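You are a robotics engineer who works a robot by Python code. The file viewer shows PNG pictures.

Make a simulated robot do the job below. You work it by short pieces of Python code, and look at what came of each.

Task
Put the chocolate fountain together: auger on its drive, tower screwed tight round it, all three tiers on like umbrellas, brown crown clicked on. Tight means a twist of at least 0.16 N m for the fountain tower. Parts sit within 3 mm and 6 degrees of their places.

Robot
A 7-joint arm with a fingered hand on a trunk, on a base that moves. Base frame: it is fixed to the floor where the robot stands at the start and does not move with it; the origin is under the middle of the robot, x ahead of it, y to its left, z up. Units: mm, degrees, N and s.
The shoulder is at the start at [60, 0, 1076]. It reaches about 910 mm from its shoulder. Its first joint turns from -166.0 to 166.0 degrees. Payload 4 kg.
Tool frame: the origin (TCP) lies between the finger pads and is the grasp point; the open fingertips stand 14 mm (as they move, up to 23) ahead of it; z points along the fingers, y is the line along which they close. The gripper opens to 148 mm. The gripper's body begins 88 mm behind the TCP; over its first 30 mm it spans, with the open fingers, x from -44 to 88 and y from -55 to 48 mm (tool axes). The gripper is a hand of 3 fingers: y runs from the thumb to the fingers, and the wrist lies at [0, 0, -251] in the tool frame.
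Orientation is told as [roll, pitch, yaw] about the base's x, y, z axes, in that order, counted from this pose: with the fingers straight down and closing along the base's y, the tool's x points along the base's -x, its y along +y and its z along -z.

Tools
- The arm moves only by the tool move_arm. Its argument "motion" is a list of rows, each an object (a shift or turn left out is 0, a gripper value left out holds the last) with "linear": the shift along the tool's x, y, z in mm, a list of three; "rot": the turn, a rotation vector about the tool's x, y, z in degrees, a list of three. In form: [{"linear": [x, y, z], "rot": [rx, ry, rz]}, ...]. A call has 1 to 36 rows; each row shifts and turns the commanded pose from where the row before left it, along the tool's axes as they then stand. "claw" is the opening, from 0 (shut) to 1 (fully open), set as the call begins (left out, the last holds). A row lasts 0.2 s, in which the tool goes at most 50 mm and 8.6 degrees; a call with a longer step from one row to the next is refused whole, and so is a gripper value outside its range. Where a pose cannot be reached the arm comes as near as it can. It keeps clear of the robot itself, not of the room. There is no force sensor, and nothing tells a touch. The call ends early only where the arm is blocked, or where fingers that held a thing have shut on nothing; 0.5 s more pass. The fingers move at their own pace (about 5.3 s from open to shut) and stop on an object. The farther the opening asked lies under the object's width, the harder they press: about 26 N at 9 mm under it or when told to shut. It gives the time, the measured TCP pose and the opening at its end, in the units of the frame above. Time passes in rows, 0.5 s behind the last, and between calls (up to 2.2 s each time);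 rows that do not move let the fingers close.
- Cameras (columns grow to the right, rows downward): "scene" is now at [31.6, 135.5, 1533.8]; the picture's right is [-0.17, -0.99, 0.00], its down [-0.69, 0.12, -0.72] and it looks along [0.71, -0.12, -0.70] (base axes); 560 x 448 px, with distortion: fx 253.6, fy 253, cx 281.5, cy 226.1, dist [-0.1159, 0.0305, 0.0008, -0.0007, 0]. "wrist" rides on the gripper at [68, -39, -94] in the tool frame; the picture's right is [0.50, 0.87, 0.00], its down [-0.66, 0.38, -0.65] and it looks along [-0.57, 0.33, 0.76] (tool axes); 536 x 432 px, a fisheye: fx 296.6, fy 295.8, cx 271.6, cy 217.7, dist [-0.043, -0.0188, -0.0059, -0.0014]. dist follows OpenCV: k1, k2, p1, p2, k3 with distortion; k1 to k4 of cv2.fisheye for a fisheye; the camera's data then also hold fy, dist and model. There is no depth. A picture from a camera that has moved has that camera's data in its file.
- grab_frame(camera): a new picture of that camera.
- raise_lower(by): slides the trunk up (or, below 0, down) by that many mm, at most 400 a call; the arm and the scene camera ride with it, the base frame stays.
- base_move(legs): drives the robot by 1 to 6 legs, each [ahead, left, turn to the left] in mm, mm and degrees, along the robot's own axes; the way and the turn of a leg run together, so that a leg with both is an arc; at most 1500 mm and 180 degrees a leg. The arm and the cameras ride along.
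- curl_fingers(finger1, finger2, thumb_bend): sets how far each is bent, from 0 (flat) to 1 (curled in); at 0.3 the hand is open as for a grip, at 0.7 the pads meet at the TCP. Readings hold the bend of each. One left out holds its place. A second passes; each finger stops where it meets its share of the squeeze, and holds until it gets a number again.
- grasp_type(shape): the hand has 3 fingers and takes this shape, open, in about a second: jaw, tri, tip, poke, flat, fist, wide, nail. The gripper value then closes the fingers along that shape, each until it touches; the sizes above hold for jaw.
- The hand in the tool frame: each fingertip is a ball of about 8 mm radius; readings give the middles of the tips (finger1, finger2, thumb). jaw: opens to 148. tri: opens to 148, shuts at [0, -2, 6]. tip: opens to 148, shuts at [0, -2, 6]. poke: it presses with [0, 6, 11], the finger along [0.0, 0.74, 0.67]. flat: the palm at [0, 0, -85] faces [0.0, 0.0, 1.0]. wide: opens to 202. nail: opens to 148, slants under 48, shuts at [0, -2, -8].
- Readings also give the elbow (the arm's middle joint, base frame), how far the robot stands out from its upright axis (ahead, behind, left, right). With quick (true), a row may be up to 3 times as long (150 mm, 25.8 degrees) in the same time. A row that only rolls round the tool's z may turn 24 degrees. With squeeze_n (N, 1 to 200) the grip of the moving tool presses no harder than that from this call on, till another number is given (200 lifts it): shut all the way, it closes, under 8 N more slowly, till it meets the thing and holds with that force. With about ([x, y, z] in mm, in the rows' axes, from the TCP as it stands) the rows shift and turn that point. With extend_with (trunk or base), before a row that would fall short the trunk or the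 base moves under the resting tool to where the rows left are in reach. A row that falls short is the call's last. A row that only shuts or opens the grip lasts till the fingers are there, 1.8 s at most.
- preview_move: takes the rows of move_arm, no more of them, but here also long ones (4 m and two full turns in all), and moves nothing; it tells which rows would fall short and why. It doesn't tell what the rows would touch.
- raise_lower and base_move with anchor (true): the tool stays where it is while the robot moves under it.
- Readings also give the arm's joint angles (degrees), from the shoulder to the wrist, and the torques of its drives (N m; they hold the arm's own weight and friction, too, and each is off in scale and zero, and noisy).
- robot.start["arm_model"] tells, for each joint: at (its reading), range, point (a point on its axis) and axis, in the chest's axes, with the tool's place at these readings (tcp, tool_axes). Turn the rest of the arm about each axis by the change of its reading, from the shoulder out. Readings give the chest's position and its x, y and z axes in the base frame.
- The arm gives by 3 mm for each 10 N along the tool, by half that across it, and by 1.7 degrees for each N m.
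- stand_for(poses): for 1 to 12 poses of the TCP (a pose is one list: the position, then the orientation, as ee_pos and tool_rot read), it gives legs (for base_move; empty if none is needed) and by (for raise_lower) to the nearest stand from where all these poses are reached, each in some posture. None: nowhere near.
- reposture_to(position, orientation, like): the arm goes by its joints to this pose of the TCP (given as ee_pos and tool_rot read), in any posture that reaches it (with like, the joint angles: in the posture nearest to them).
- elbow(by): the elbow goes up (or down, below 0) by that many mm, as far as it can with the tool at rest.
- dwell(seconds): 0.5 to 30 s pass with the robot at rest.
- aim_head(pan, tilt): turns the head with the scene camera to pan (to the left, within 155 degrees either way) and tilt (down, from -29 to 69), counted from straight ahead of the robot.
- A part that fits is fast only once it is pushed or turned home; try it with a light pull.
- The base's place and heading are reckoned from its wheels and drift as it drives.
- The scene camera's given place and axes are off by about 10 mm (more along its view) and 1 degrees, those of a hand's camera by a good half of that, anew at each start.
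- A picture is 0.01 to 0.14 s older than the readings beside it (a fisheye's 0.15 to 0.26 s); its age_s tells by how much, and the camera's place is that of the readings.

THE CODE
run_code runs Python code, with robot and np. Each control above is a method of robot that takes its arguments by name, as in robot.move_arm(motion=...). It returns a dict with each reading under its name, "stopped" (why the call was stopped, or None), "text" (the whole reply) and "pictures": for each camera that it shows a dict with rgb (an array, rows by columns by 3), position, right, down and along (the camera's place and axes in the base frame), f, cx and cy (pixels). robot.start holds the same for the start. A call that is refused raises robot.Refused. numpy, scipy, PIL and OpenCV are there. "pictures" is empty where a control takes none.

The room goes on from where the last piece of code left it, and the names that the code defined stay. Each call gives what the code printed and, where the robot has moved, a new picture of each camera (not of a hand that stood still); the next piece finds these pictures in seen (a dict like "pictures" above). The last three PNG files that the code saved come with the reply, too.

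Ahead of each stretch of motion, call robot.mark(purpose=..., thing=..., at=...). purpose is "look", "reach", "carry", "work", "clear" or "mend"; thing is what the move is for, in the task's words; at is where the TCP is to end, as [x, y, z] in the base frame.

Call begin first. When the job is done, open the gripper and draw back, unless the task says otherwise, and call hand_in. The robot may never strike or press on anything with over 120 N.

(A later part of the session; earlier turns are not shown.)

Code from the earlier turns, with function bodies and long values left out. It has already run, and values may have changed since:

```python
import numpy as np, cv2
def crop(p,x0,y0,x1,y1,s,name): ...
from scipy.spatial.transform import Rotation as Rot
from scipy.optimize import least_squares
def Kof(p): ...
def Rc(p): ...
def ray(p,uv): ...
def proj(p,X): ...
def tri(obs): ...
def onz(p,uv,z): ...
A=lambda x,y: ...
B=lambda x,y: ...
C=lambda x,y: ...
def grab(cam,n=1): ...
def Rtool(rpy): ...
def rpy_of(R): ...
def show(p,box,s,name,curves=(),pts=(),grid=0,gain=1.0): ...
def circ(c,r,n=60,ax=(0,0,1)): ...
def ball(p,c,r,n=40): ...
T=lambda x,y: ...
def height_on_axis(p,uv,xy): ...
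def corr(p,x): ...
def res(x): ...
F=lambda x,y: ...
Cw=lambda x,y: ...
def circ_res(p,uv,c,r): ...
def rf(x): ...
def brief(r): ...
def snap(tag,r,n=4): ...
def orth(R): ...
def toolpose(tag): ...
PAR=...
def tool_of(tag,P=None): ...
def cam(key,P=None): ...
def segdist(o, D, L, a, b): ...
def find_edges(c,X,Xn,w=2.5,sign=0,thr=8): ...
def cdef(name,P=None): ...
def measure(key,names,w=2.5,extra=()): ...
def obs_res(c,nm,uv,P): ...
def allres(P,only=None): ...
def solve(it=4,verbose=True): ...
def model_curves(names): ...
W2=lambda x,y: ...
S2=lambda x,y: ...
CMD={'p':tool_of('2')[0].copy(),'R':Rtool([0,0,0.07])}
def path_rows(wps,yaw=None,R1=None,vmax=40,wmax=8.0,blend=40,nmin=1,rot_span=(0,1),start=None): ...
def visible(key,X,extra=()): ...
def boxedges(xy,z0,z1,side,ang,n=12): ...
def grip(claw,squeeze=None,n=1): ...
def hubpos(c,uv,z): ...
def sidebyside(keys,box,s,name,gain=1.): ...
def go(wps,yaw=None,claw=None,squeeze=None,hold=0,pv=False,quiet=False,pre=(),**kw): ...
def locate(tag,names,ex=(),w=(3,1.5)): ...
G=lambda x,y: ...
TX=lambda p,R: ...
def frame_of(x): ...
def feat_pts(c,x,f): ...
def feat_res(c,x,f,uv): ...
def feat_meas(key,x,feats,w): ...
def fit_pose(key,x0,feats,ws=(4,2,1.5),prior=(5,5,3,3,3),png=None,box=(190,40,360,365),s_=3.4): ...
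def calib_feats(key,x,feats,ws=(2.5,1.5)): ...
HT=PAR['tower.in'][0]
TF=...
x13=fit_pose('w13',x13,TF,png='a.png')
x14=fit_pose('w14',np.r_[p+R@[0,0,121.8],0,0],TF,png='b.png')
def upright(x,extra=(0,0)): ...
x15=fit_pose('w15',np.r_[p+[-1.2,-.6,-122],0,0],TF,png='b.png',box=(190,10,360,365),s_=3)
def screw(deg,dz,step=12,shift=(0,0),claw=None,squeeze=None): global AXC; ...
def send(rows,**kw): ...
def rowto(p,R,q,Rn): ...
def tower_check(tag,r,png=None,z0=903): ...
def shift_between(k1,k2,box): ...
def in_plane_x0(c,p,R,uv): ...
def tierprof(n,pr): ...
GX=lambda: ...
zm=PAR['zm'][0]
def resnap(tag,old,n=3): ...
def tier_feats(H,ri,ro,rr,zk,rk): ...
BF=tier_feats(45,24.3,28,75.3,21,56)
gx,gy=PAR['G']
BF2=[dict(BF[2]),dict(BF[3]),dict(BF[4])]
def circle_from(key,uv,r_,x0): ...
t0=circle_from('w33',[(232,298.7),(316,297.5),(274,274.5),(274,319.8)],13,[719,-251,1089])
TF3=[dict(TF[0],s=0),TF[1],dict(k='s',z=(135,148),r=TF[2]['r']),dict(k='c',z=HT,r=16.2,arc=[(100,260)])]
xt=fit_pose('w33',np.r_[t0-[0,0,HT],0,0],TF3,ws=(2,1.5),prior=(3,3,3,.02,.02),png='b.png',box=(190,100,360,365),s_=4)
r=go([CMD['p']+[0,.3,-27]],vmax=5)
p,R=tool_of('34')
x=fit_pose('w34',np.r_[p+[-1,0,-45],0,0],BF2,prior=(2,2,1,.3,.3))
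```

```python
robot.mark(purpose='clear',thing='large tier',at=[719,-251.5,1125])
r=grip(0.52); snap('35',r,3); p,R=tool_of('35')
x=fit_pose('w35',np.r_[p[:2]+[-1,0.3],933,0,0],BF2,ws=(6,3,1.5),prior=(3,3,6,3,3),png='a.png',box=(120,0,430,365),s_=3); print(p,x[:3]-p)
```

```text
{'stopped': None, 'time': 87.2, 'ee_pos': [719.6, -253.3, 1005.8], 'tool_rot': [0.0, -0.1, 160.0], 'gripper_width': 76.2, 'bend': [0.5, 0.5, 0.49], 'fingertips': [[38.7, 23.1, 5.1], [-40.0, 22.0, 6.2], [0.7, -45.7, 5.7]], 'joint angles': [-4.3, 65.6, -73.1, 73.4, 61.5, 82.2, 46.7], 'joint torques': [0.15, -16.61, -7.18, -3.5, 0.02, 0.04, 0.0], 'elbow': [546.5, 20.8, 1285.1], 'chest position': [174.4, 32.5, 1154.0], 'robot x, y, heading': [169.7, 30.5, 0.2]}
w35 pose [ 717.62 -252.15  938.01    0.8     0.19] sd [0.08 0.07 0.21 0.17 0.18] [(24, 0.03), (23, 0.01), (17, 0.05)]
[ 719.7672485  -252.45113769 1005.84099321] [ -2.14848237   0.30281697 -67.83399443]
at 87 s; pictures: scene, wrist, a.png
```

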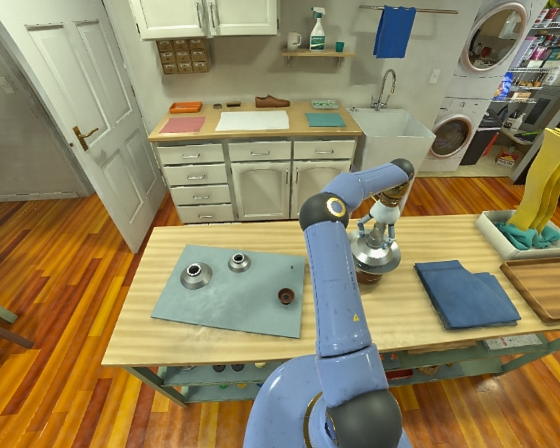

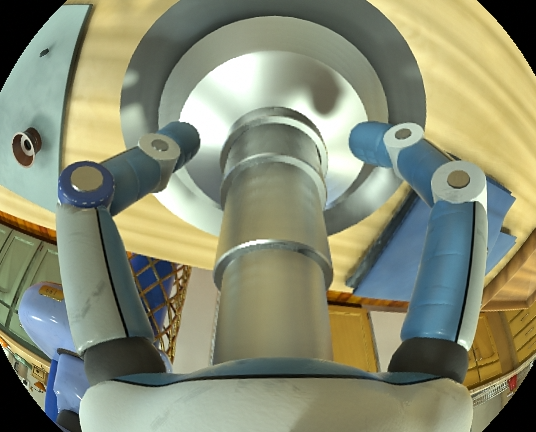

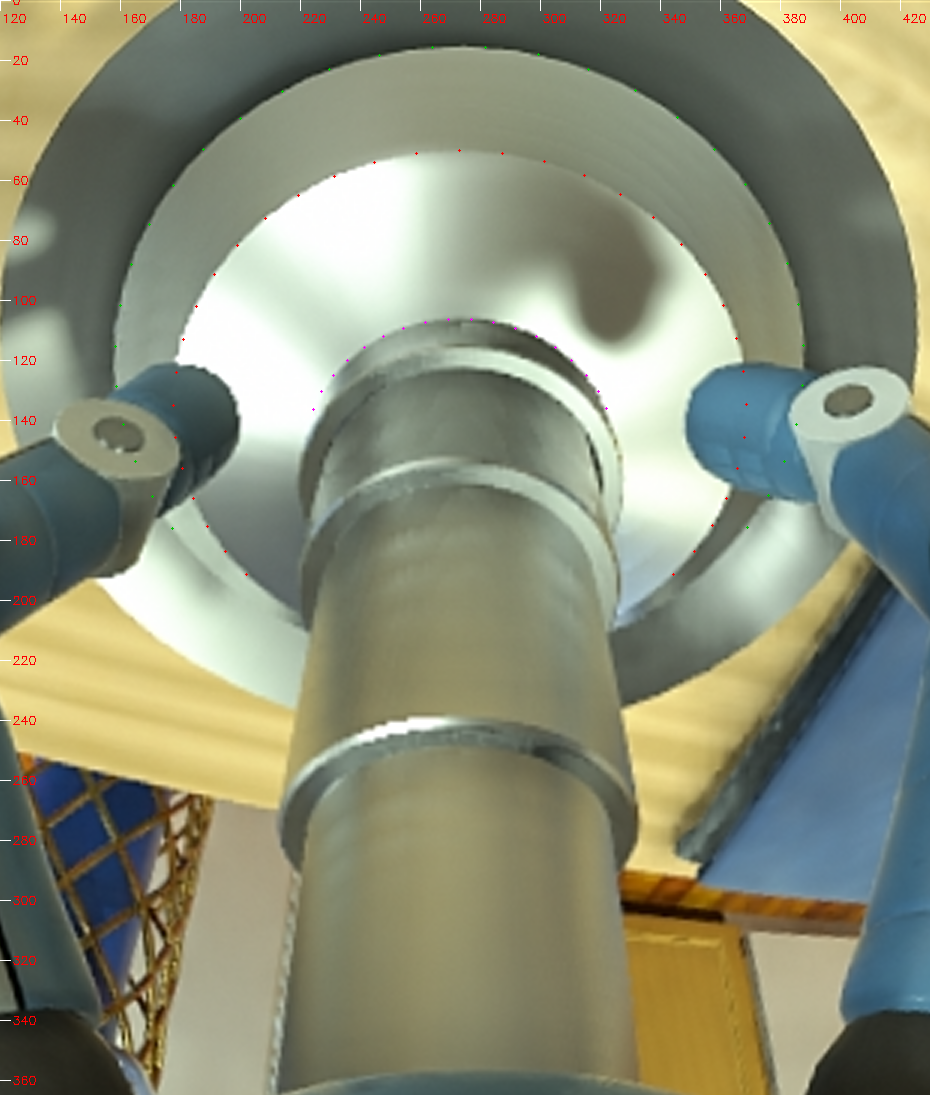

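```python
for key,xx in(('w13',x13),('w14',x14),('w15',x15)):
    c=cam(key); out=[]
    for z0,r0 in((64,26.7),(109,23.1),(153,19.6)):
        f=dict(k='c',z=z0,r=r0,arc=[(-55,55)])
        for w in(2,1.5):
            uv=feat_meas(key,xx,[f],w)[0]
            f['z']=float(least_squares(lambda z:feat_res(c,xx,dict(f,z=z[0]),uv),[f['z']],loss='cauchy',f_scale=.5).x[0])
        out.append(round(f['z'],1))
    print(key,out)
show(cam('w13'),(210,75,340,255),6,'a.png',[feat_pts(cam('w13'),x13,dict(k='c',z=z0,r=r0,arc=[(-90,90)]))[0] for z0,r0 in((64.5,26.7),(64.5,23.1),(109,23.1),(109,19.6),(153,19.6),(153,16.2))])
mx,my=PAR['mid']; print(mx,my,zm+PAR['mid.in'][0])
for yw in(-200,-170): go([CMD['p']*[1,1,0]+[0,0,1150],[740,200,1060],[mx,my,960],[mx,my,869.2]],yaw=yw,blend=[35,150,45],rot_span=(.15,.9),pv=True)
```

```text
w13 [62.6, 109.6, 152.6]
w14 [64.0, 108.6, 153.1]
w15 [63.7, 108.5, 153.3]
788.7155649858784 384.0603933870847 868.7053983408606
25 every row is in reach
fingertips at the last pose, as now bent (base frame): [[820.0, 348.0, 866.0], [746.0, 375.0, 865.0], [807.0, 426.0, 865.0]]
25 every row is in reach
fingertips at the last pose, as now bent (base frame): [[834.0, 367.0, 866.0], [756.0, 353.0, 865.0], [784.0, 428.0, 865.0]]
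at 87 s; pictures: scene, wrist, a.png
```

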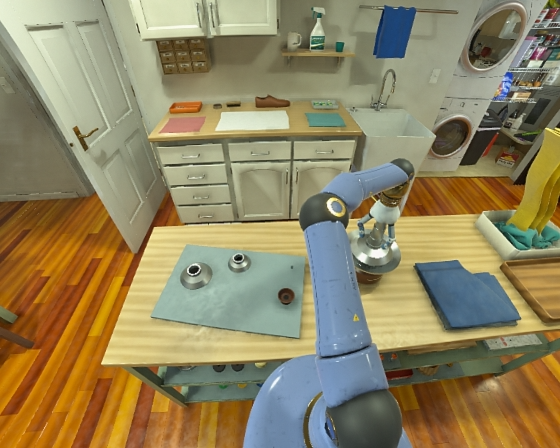

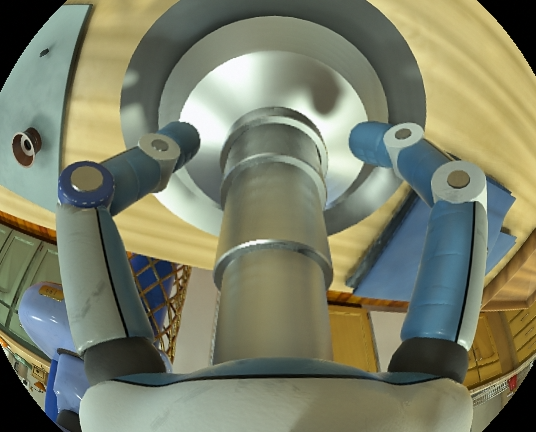

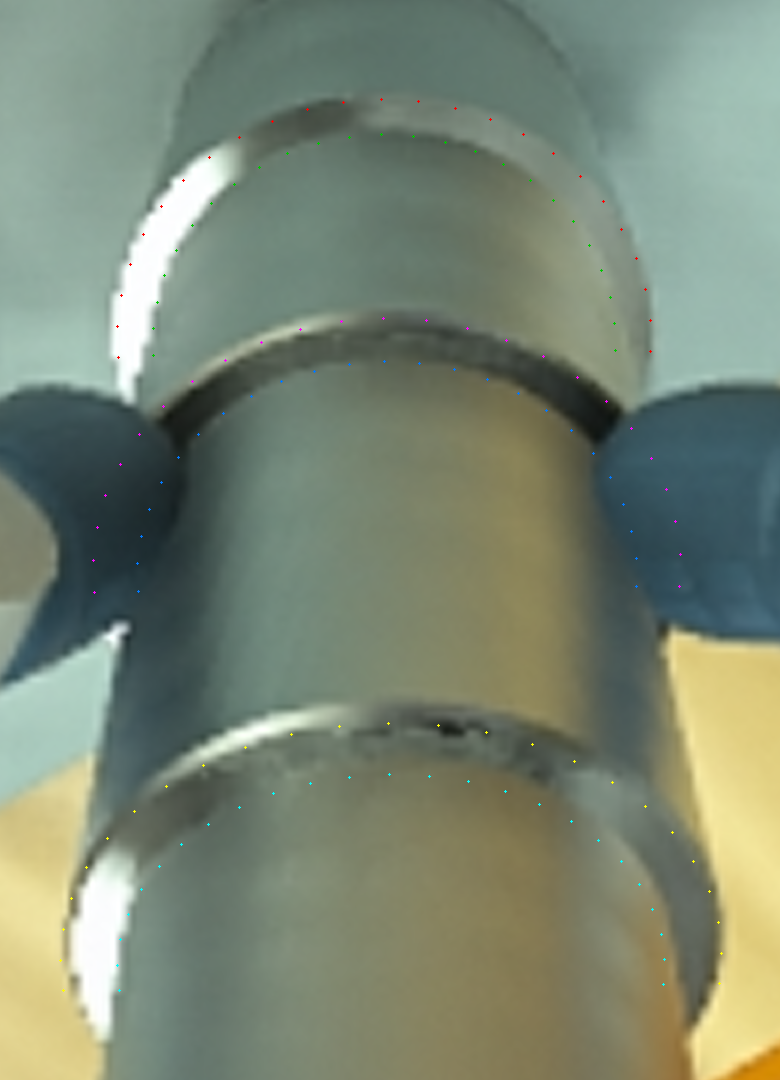

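```python
robot.mark(purpose='reach',thing='middle tier',at=[float(mx),float(my),869])
r=go([CMD['p']*[1,1,0]+[0,0,1152],[740,200,1060],[mx-.5,my,950],[mx-.5,my,869.0]],blend=[35,150,40],hold=1); snap('36',r,3); p,R=tool_of('36')
MF=tier_feats(39.4,20.6,24.3,60.2,17,45.2); MF[4]['r']=24.7
x=fit_pose('w36',np.r_[PAR['mid'],zm,0,0],MF,ws=(6,3,1.5),prior=(3,3,1,.02,.02),png='a.png',box=(120,0,430,270),s_=4); print(p,x[:3]-p)
```

```text
rows 26 cmd [788.2 384.1 869. ] [  0.   0. 160.] err [ 3.4 -1.   1.6] rot [0.0, -0.2, 159.9] w 77.0 stopped None
{'stopped': None, 'time': 92.8, 'ee_pos': [791.6, 383.1, 870.6], 'tool_rot': [0.0, -0.2, 159.9], 'gripper_width': 77.0, 'bend': [0.5, 0.49, 0.49], 'fingertips': [[40.1, 23.2, 5.1], [-40.0, 22.0, 6.2], [0.7, -45.7, 5.7]], 'joint angles': [-43.7, 88.2, -68.0, 25.7, 69.2, 82.4, 129.9], 'joint torques': [-0.31, -21.16, -3.86, -2.53, 0.06, -0.08, -0.04], 'elbow': [501.2, 240.9, 1153.6], 'chest position': [174.3, 32.6, 1154.0], 'robot x, y, heading': [169.7, 30.5, 0.2]}
w36 pose [790.46 382.75 830.35  -0.     0.  ] sd [0.68 0.28 0.93 0.02 0.02] [(1, -0.32), (0, 0), (0, 0), (2, -0.03), (0, 0), (3, 0.15)]
[791.44287387 383.73177984 870.28002876] [ -0.98215573  -0.98226049 -39.92900082]
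at 93 s; pictures: scene, wrist, a.png
```

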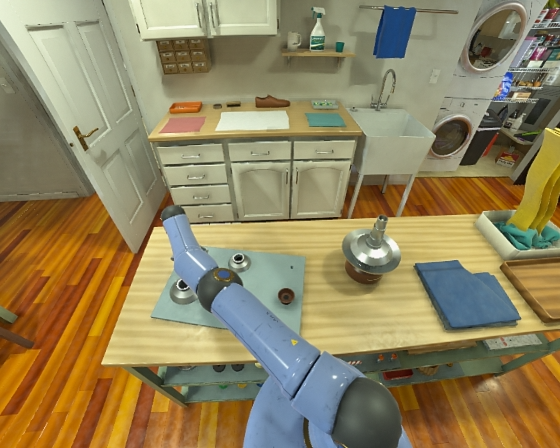

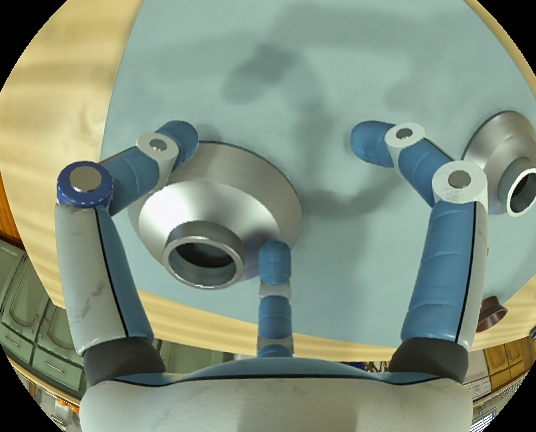

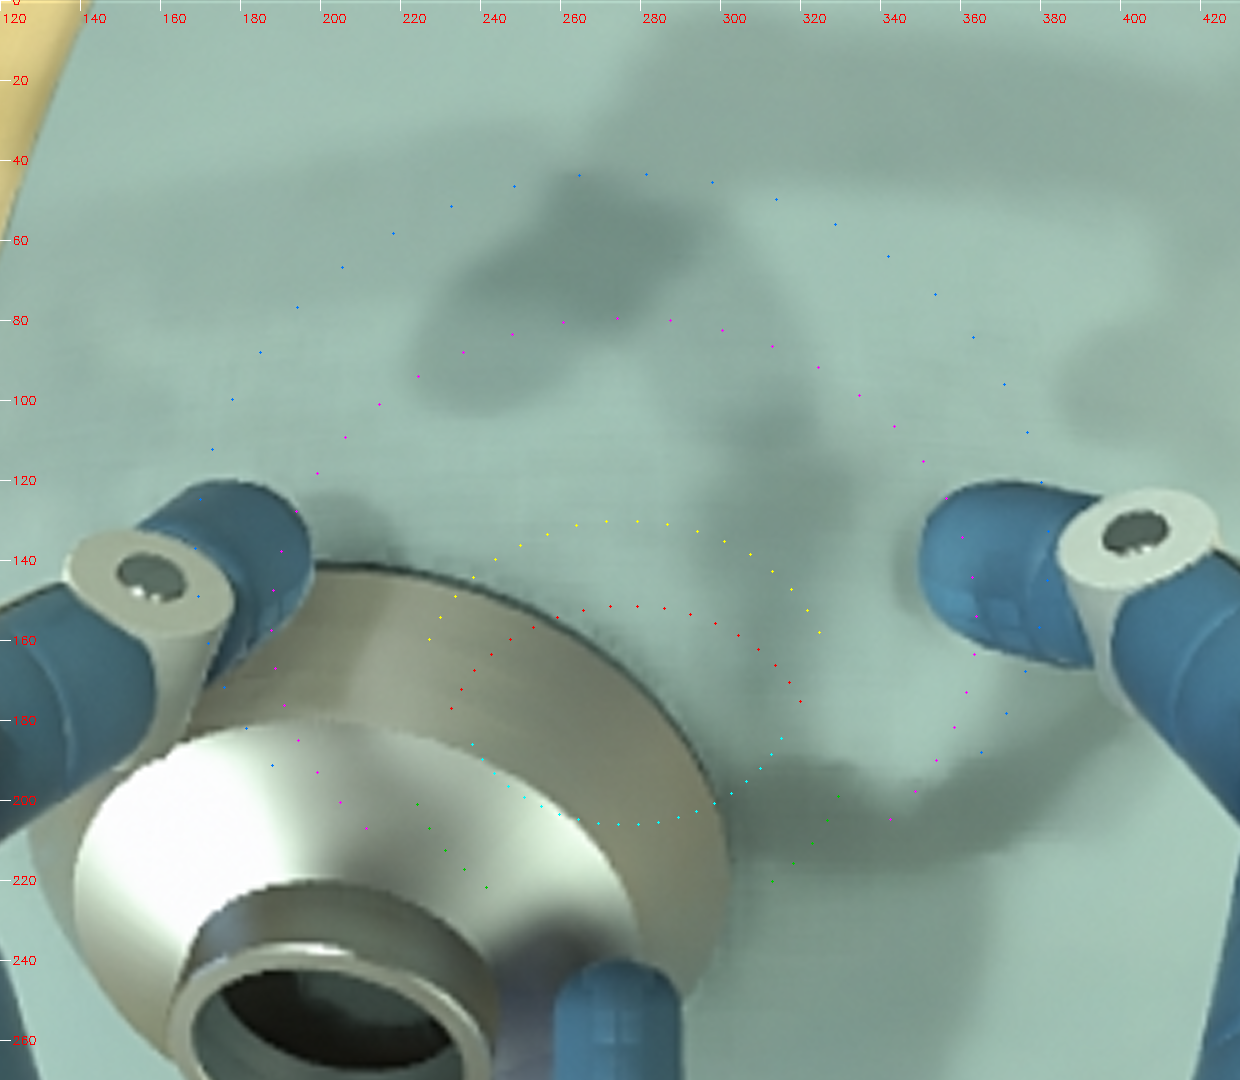

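```python
c=cam('w36'); m0=onz(c,(201,262),zm+39.4); print(m0)
x=fit_pose('w36',np.r_[m0[:2],zm,0,0],MF,ws=(5,3,1.5),prior=(3,3,1,2,2),png='a.png',box=(100,110,330,310),s_=4.5); xm36=x
for nm,box in(('small',(226,250,254,274)),('crown',(274,285,298,308)),('mat corner',(290,325,310,345)),('cloth',(410,255,520,330))): print(nm,shift_between('s35' if nm!='cloth' else 's29','s36',box))
print('fountain foot',shift_between('s29','s36',(343,268,390,290)))
sidebyside(['s35','s36'],(140,235,315,345),3.6,'b.png'); sidebyside(['s29','s36'],(335,205,410,295),8,'c.png')
```

```text
[734.12588353 416.4237355  868.70127674]
w36 pose [731.43 416.1  830.1   -0.39  -0.1 ] sd [0.37 0.16 0.28 0.22 0.26] [(16, -0.17), (5, -0.24), (14, -0.53), (10, 0.5), (15, 0.45), (19, 0.12)]
small (array([ 0.03, -0.09]), 0.823)
crown (array([0.26, 0.22]), 0.988)
mat corner (array([ 0.51, -1.99]), 0.53)
cloth (array([ 0.06, -0.03]), 1.0)
fountain foot (array([-0.12,  0.08]), 0.95)
at 93 s; pictures: a.png, b.png, c.png
```

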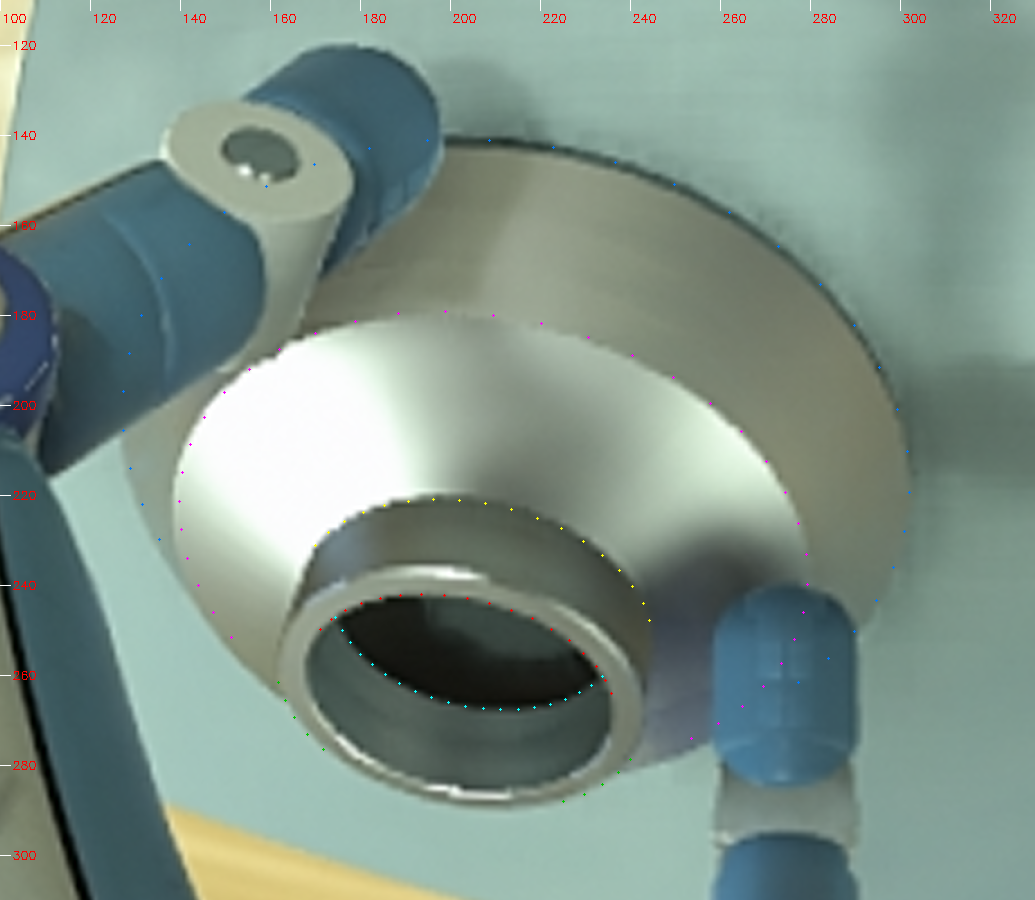

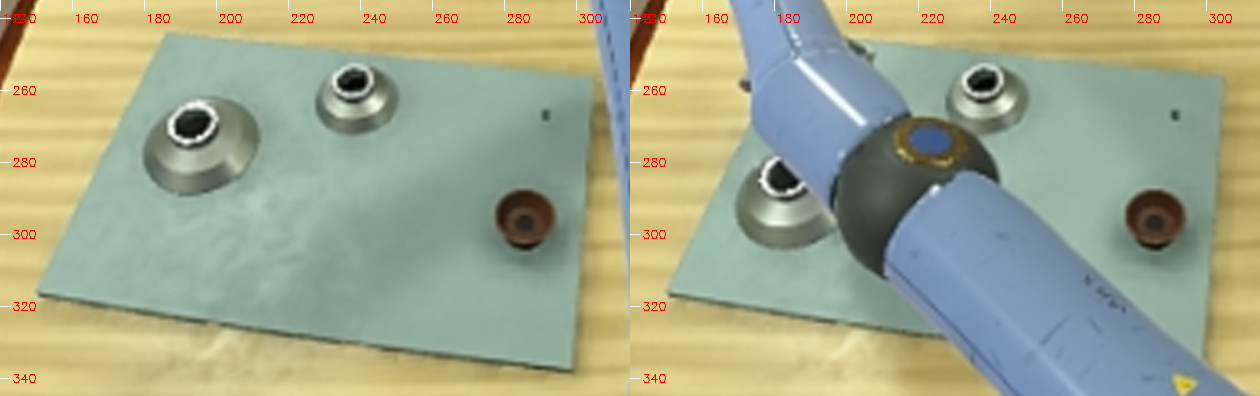

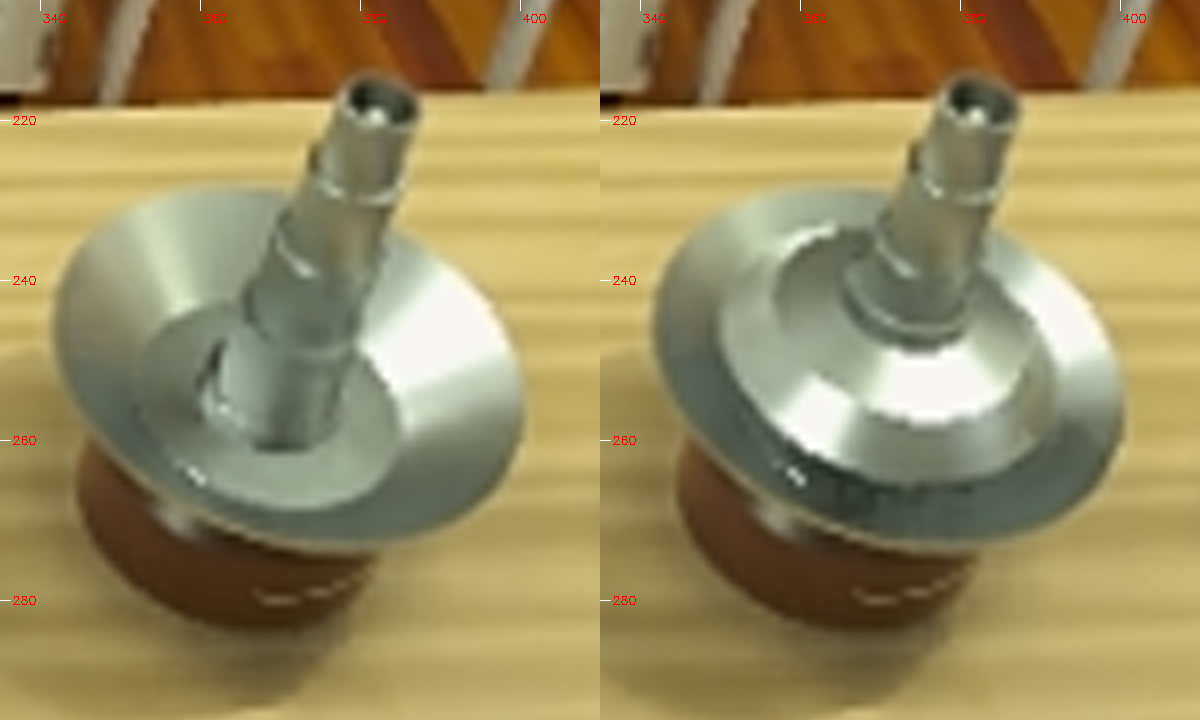

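```python
robot.mark(purpose='mend',thing='middle tier',at=[731.4,416.1,869.4])
tx,ty=xm36[:2]-(p-CMD['p'])[:2]+[.3,0]
r=go([CMD['p']*[1,1,0]+[-3,0,902],[tx,ty,902],[tx,ty,868.6]],blend=20,vmax=11); snap('37',r,3); p,R=tool_of('37')
x=fit_pose('w37',np.r_[xm36[:2],zm,0,0],MF,ws=(6,3,1.5),prior=(3,3,1,.02,.02),png='a.png',box=(120,0,430,270),s_=4); print(p,x[:3]-p)
```

```text
rows 13 cmd [728.5 416.4 868.6] [  0.   0. 160.] err [ 4.  -1.3  0.6] rot [0.1, -0.2, 160.0] w 77.0 stopped None
{'stopped': None, 'time': 95.7, 'ee_pos': [732.5, 415.1, 869.2], 'tool_rot': [0.1, -0.2, 160.0], 'gripper_width': 77.0, 'bend': [0.5, 0.49, 0.49], 'fingertips': [[40.1, 23.2, 5.1], [-40.0, 22.0, 6.2], [0.7, -45.7, 5.7]], 'joint angles': [-60.2, 84.6, -70.0, 49.6, 72.6, 78.6, 123.4], 'joint torques': [0.15, -20.08, -6.0, -2.14, 0.08, -0.09, -0.04], 'elbow': [431.9, 306.8, 1172.5], 'chest position': [172.2, 30.8, 1155.2], 'robot x, y, heading': [169.7, 30.5, 0.2]}
w37 pose [731.51 415.64 828.18  -0.01  -0.  ] sd [0.08 0.07 0.15 0.02 0.02] [(18, -0.43), (10, -0.45), (15, 0.68), (21, 0.16), (18, -0.39), (20, -0.2)]
[732.32985427 416.02067588 869.58218282] [ -0.82215228  -0.38115812 -41.40402172]
at 96 s; pictures: scene, wrist, a.png
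```

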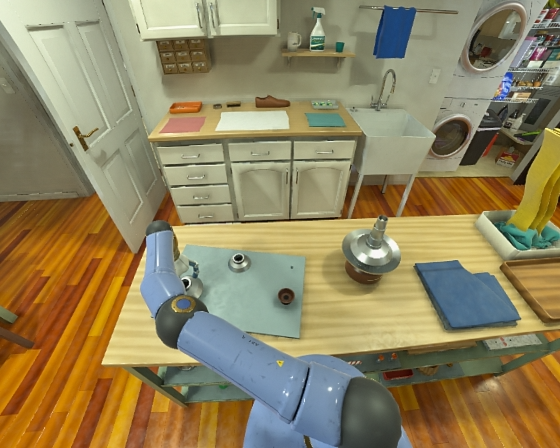

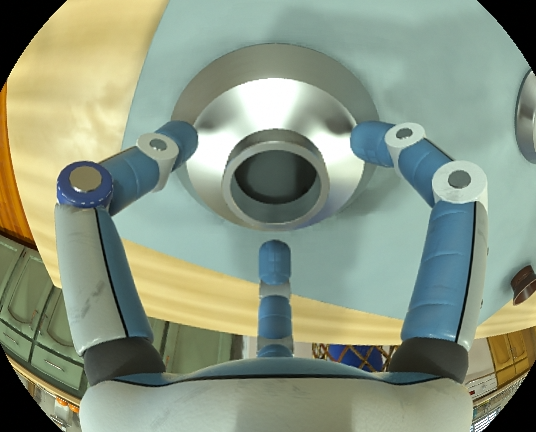

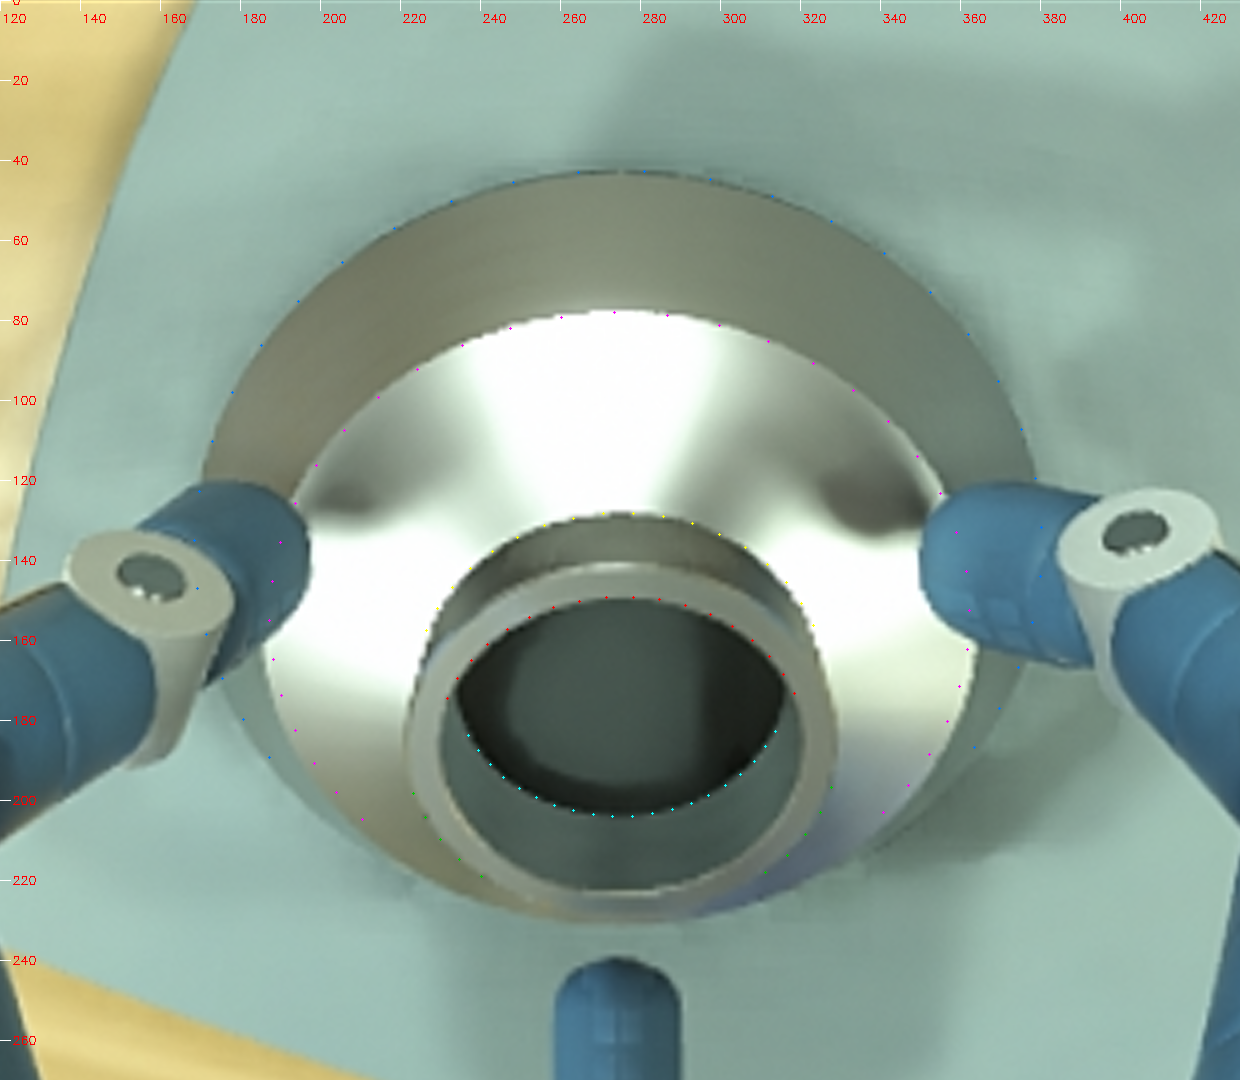

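```python
calib_feats('w37',x,MF); xm37=x.copy()
robot.mark(purpose='reach',thing='middle tier',at=[731.5,415.8,868])
r=go([CMD['p']+[-.5,-.2,-1.5]],claw=0,squeeze=14,hold=1); snap('38',r,2); p,R=tool_of('38')
x=fit_pose('w38',xm37,MF,prior=(3,3,2,2,2),png='a.png',box=(120,0,430,270),s_=4); print(p,x[:3]-p)
def path_rows(wps,yaw=None,R1=None,vmax=32,wmax=8.0,blend=40,nmin=1,rot_span=(0,1),start=None,acc=7.,dec=3.):
    p0,Ra=(CMD['p'],CMD['R']) if start is None else start
    pts=[p0]+[np.array(w,float) for w in wps]; Rb=R1 if R1 is not None else Ra
    if yaw is not None:
        y0=rpy_of(Ra)[2]; y0=CMD.get('yaw',0)+(y0-CMD.get('yaw',0)+180)%360-180; dy=yaw-y0
    else: dy=0
    Rz=lambda a:Rot.from_euler('z',a,degrees=True).as_matrix()
    rem=Rot.from_matrix(Rb@(Rz(dy)@Ra).T).as_rotvec() if R1 is not None else np.zeros(3)
    poly=[pts[0]]
    for i in range(1,len(pts)-1):
        a_,b_,c_=pts[i-1],pts[i],pts[i+1]; la,lc=np.linalg.norm(a_-b_),np.linalg.norm(c_-b_); bl=blend[i-1] if np.ndim(blend) else blend
        A_=b_+(a_-b_)/la*min(bl,la/2); C_=b_+(c_-b_)/lc*min(bl,lc/2)
        poly+=[(1-t)**2*A_+2*t*(1-t)*b_+t*t*C_ for t in np.linspace(0,1,12)]
    poly=np.array(poly+[pts[-1]]); sl=np.r_[0,np.cumsum(np.linalg.norm(np.diff(poly,axis=0),axis=1)+1e-9)]; n=nmin
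    while True:
        wv=np.minimum(vmax,np.minimum(np.arange(1,n+1)*acc,np.arange(n,0,-1)*dec)); f=np.cumsum(wv)/wv.sum()
        fr=np.clip((f-rot_span[0])/(rot_span[1]-rot_span[0]),0,1)
        if wv.sum()>=sl[-1] and np.diff(np.r_[0,fr]).max()*(abs(dy)+np.degrees(np.linalg.norm(rem)))<=wmax: break
        n+=1
    rows=[]; p,R=p0,Ra
    for fi,fj in zip(f,fr):
        q=np.array([np.interp(fi*sl[-1],sl,poly[:,k]) for k in range(3)]); Rn=Rot.from_rotvec(rem*fj).as_matrix()@Rz(dy*fj)@Ra
        rows.append(rowto(p,R,q,Rn)); p,R=q,Rn
    return rows,p,R
go([CMD['p']+[0,0,85],[690,40,1162],[718.0,-250.8,1162],[718.0,-250.8,1112]],blend=[45,140,28],pv=True)
```

```text
[(39.4, 20.38), (39.4, 24.04), (17, 45.51), (1.5, 60.25), (27.4, 24.51), (23.9, 20.46)]
rows 2 cmd [728.  416.2 867.1] [  0.   0. 160.] err [ 3.3 -1.   1.2] rot [0.0, -0.1, 160.0] w 59.2 stopped None
{'stopped': None, 'time': 96.6, 'ee_pos': [731.3, 415.2, 868.3], 'tool_rot': [0.0, -0.1, 160.0], 'gripper_width': 59.2, 'bend': [0.54, 0.54, 0.54], 'fingertips': [[31.1, 19.0, 6.0], [-32.7, 18.8, 6.0], [0.3, -36.4, 6.0]], 'joint angles': [-60.3, 84.6, -69.9, 49.9, 72.6, 78.4, 123.2], 'joint torques': [0.13, -19.58, -6.05, -2.43, 0.02, -0.01, 0.02], 'elbow': [426.3, 308.5, 1173.5], 'chest position': [172.2, 30.9, 1155.2], 'robot x, y, heading': [169.7, 30.5, 0.2]}
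w38 pose [731.22 416.08 829.9    0.11   0.16] sd [0.08 0.08 0.13 0.13 0.16] [(18, -0.09), (8, -0.27), (15, 0.03), (22, -0.01), (15, 0.3), (20, 0.03)]
[732.18814976 415.54249342 868.4710583 ] [ -0.96481862   0.54067264 -38.57589744]
33 every row is in reach
fingertips at the last pose, as now bent (base frame): [[740.0, -278.0, 1107.0], [686.0, -258.0, 1107.0], [730.0, -224.0, 1107.0]]
at 97 s; pictures: scene, wrist, a.png
```

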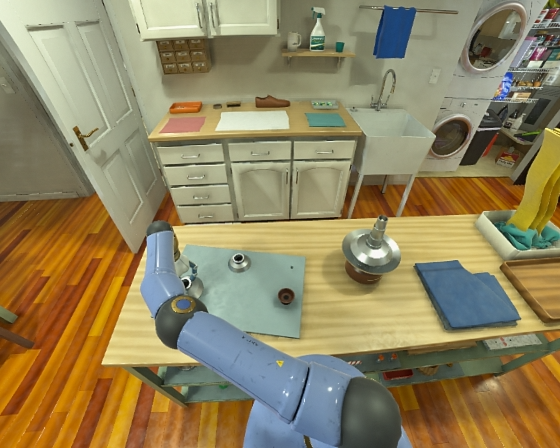

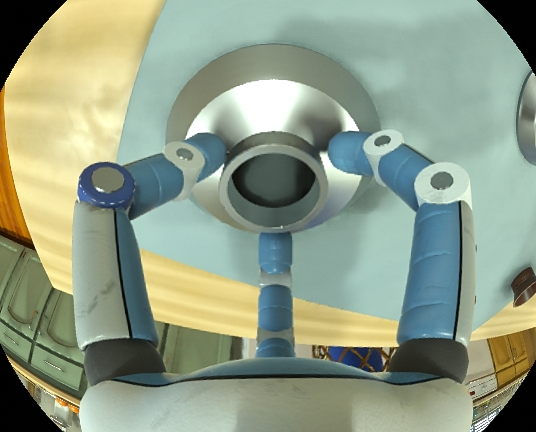

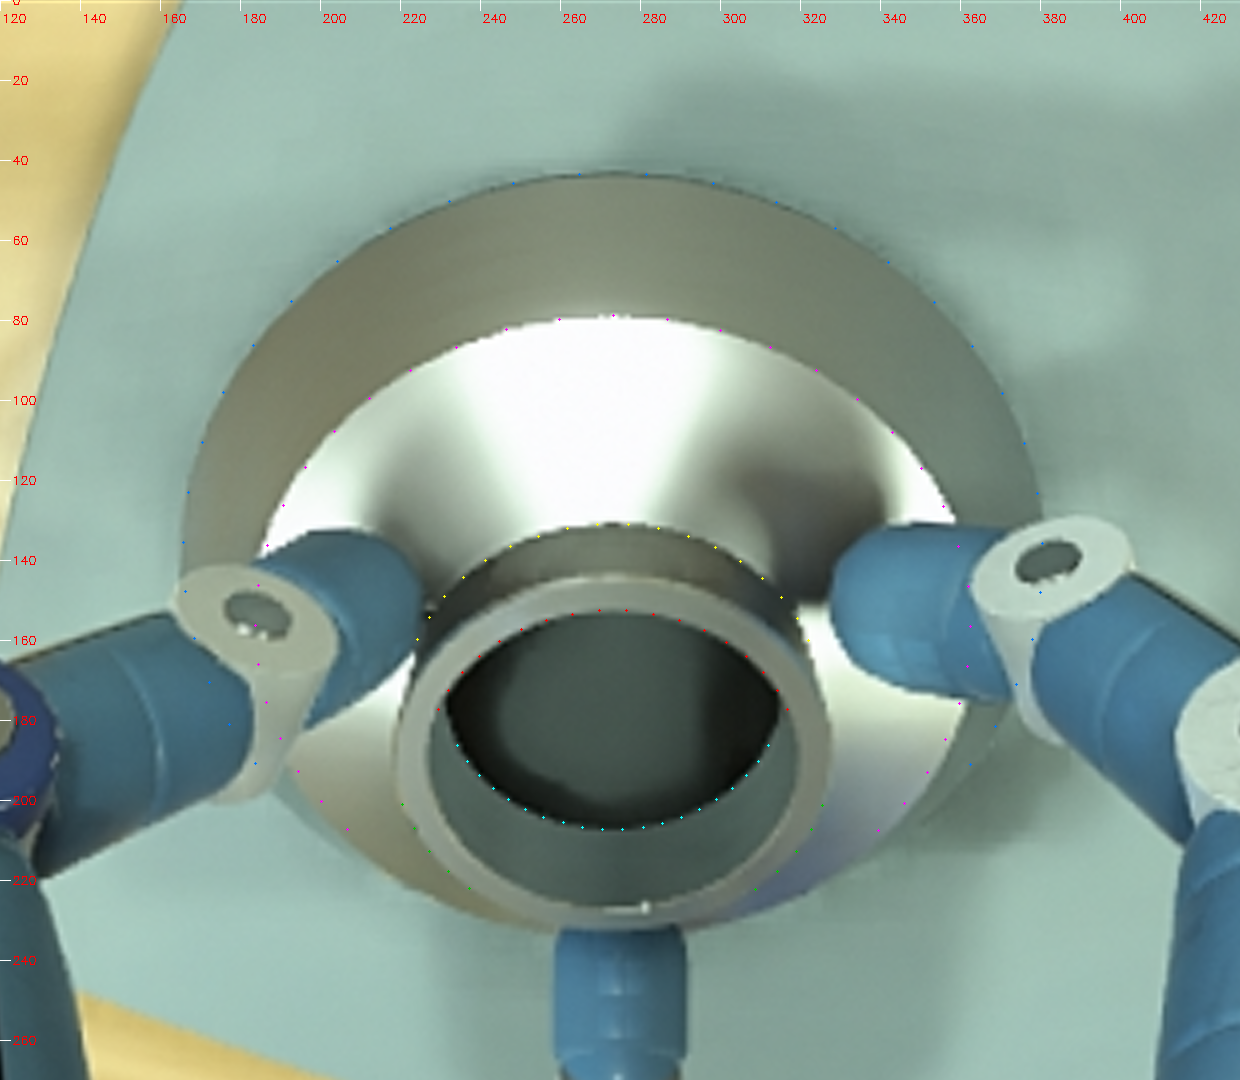

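```python
r=grip(0,14); snap('39',r,2); p,R=tool_of('39')
x=fit_pose('w39',x,MF,prior=(3,3,2,2,2)); print(p,x[:3]-p); off=x[:3]-p
assert 42<r['gripper_width']<49 and np.abs(x[3:]).max()<2
robot.mark(purpose='carry',thing='middle tier',at=[719,-251.5,1025])
r=go([CMD['p']+[0,0,85],[690,40,1162],[718.0,-250.8,1162],[718.0,-250.8,1113]],blend=[45,140,28]); snap('40',r,3); p,R=tool_of('40')
x=fit_pose('w40',np.r_[p+off,0,0],MF,prior=(3,3,2,2,2),png='a.png',box=(120,0,430,270),s_=4); print(p,x[:3]-p)
show(cam('w40'),(200,115,350,245),8,'b.png',[circ(np.r_[718.7,-251.4,1088.3],13),circ(np.r_[718.7,-251.4,1088.3],16.3)],grid=10,gain=1.2)
```

```text
{'stopped': None, 'time': 97.7, 'ee_pos': [731.1, 415.4, 868.8], 'tool_rot': [0.1, -0.2, 159.9], 'gripper_width': 44.2, 'bend': [0.59, 0.58, 0.59], 'fingertips': [[24.7, 15.6, 4.8], [-26.5, 15.2, 5.0], [0.0, -27.9, 4.8]], 'joint angles': [-60.2, 84.6, -69.9, 49.7, 72.6, 78.6, 123.4], 'joint torques': [0.85, -18.58, -5.98, -2.4, -0.15, -0.06, 0.01], 'elbow': [433.0, 307.6, 1173.8], 'chest position': [172.1, 30.9, 1155.2], 'robot x, y, heading': [169.7, 30.5, 0.2]}
w39 pose [730.7  414.91 829.91   0.14   0.03] sd [0.08 0.09 0.14 0.15 0.22] [(11, -0.15), (8, -0.22), (18, 0.06), (21, 0.0), (8, 0.32), (20, -0.04)]
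[731.95634968 415.72669825 868.95246913] [ -1.25204683  -0.81470401 -39.03799471]
rows 33 cmd [ 718.  -250.8 1113. ] [  0.   0. 160.] err [ 2.3 -0.9  0.5] rot [0.0, -0.1, 160.0] w 43.1 stopped None
{'stopped': None, 'time': 104.7, 'ee_pos': [720.3, -251.7, 1113.5], 'tool_rot': [0.0, -0.1, 160.0], 'gripper_width': 43.1, 'bend': [0.58, 0.58, 0.59], 'fingertips': [[25.0, 16.1, 5.1], [-25.5, 16.3, 6.1], [-0.5, -26.7, 5.4]], 'joint angles': [-1.4, 57.9, -75.6, 62.6, 55.2, 93.3, 52.0], 'joint torques': [0.06, -16.81, -6.17, -3.8, -0.04, -0.02, 0.02], 'elbow': [524.4, 2.6, 1327.7], 'chest position': [173.7, 32.7, 1153.1], 'robot x, y, heading': [169.7, 30.5, 0.2]}
w40 pose [ 718.68 -253.32 1074.91    0.5    -0.63] sd [0.09 0.09 0.15 0.14 0.21] [(11, -0.11), (7, 0.06), (19, 0.13), (20, -0.0), (10, 0.32), (18, -0.06)]
[ 720.44614413 -251.47179564 1113.72132384] [ -1.76474647  -1.84427701 -38.81461044]
at 105 s; pictures: scene, wrist, a.png, b.png
```

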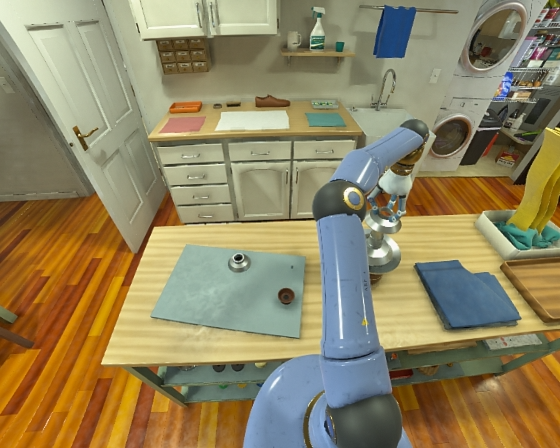

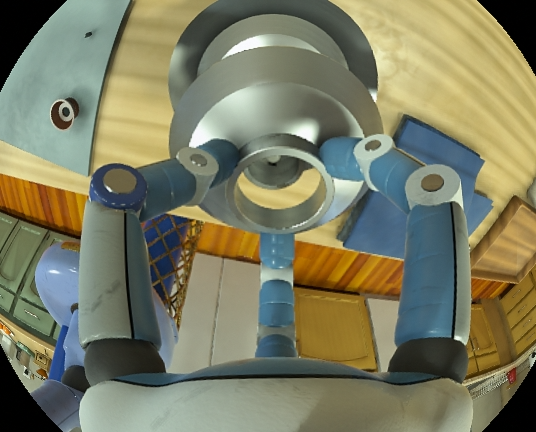

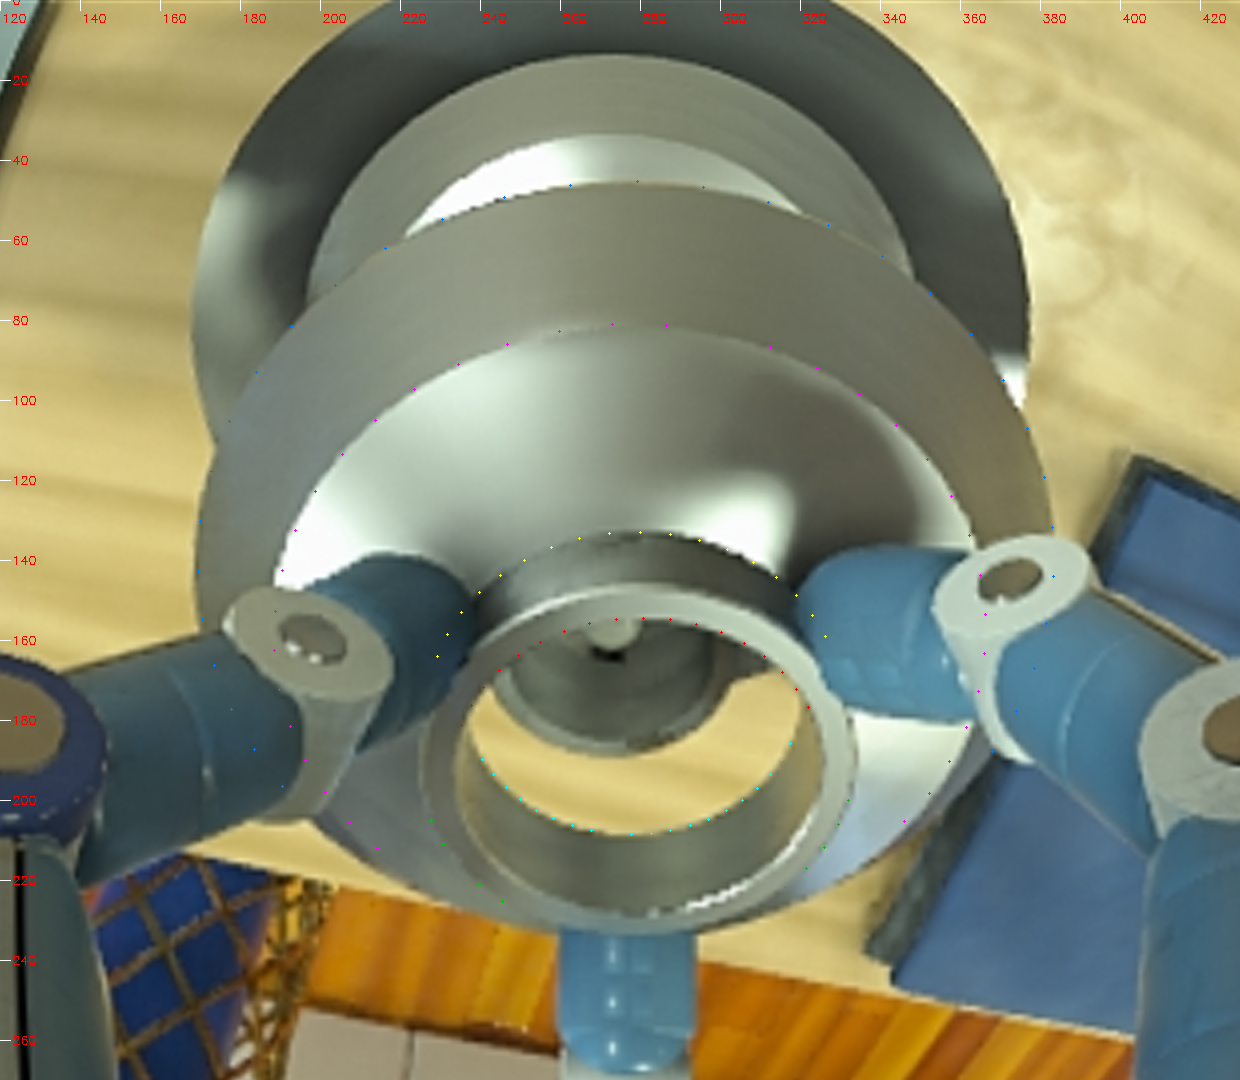

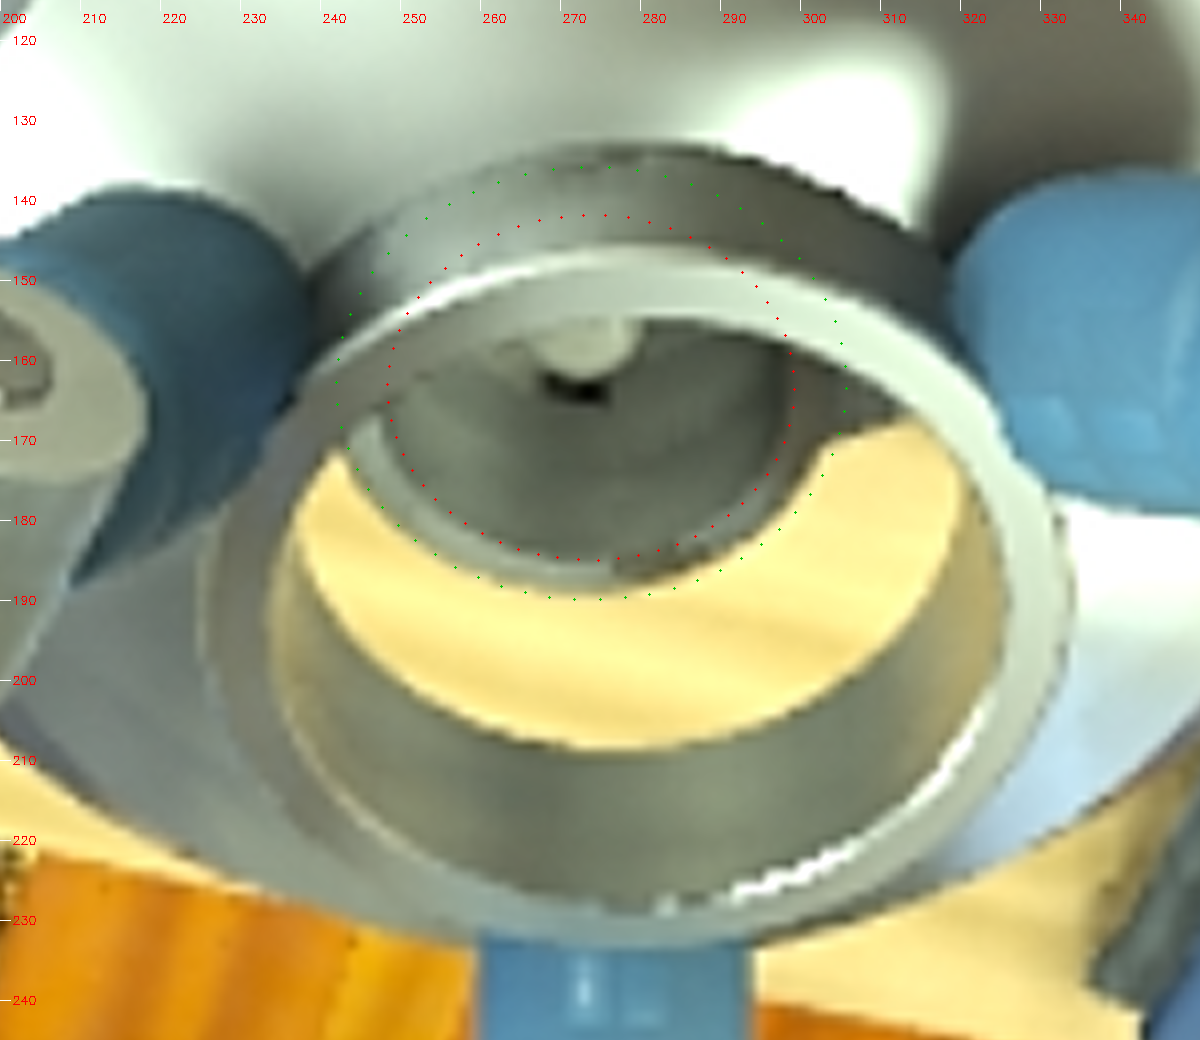

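```python
q=CMD['p']+[.3,2.6,0]
r=go([[q[0],q[1],1107],[q[0],q[1],1073]],vmax=8,blend=3,acc=3); snap('41',r,3); p,R=tool_of('41'); offm=x[:3]-tool_of('40')[0]
MF2=[MF[2],MF[3],MF[4],dict(MF[1])]
x=fit_pose('w41',np.r_[p+offm,.5,-.6],MF2,prior=(2,2,.3,.2,.2)); print(p,x[:3]-p); sl=x[:3]+frame_of(x)[1]*24
TT=[dict(k='c',z=0,r=13.0,arc=[(-180,175)]),dict(k='c',z=0,r=15.9,arc=[(100,260)])]
xt=fit_pose('w41',np.r_[719,-251.2,1088.2,0,0],TT,ws=(3,2,1.5),prior=(3,3,1,.02,.02),png='a.png',box=(200,125,355,255),s_=7); print('tower-sleeve',(xt[:3]-sl).round(2))
```

```text
rows 7 cmd [ 718.3 -248.2 1073. ] [  0.   0. 160.] err [ 1.4 -1.6  0.4] rot [0.0, -0.1, 160.0] w 43.0 stopped None
{'stopped': None, 'time': 106.6, 'ee_pos': [719.7, -249.8, 1073.4], 'tool_rot': [0.0, -0.1, 160.0], 'gripper_width': 43.0, 'bend': [0.58, 0.58, 0.59], 'fingertips': [[25.0, 16.1, 5.1], [-25.5, 16.3, 6.1], [-0.5, -26.7, 5.4]], 'joint angles': [-3.3, 59.6, -73.8, 68.1, 55.9, 88.1, 50.3], 'joint torques': [0.25, -17.15, -6.8, -4.31, -0.03, 0.13, 0.06], 'elbow': [530.3, 16.0, 1315.9], 'chest position': [173.6, 32.7, 1153.1], 'robot x, y, heading': [169.7, 30.5, 0.2]}
w41 pose [ 718.64 -250.99 1034.57    0.54   -0.53] sd [0.08 0.09 0.23 0.17 0.17] [(19, -0.04), (18, 0.06), (10, 0.28), (8, -0.16)]
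[ 720.38948067 -248.94954334 1073.0046044 ] [ -1.75067486  -2.04486809 -38.43643793]
w41 pose [ 719.41 -250.77 1088.83   -0.     -0.  ] sd [0.2  0.07 0.23 0.02 0.02] [(41, 0.1), (22, -0.2)]
tower-sleeve [ 0.54  0.44 30.26]
at 107 s; pictures: scene, wrist, a.png
```

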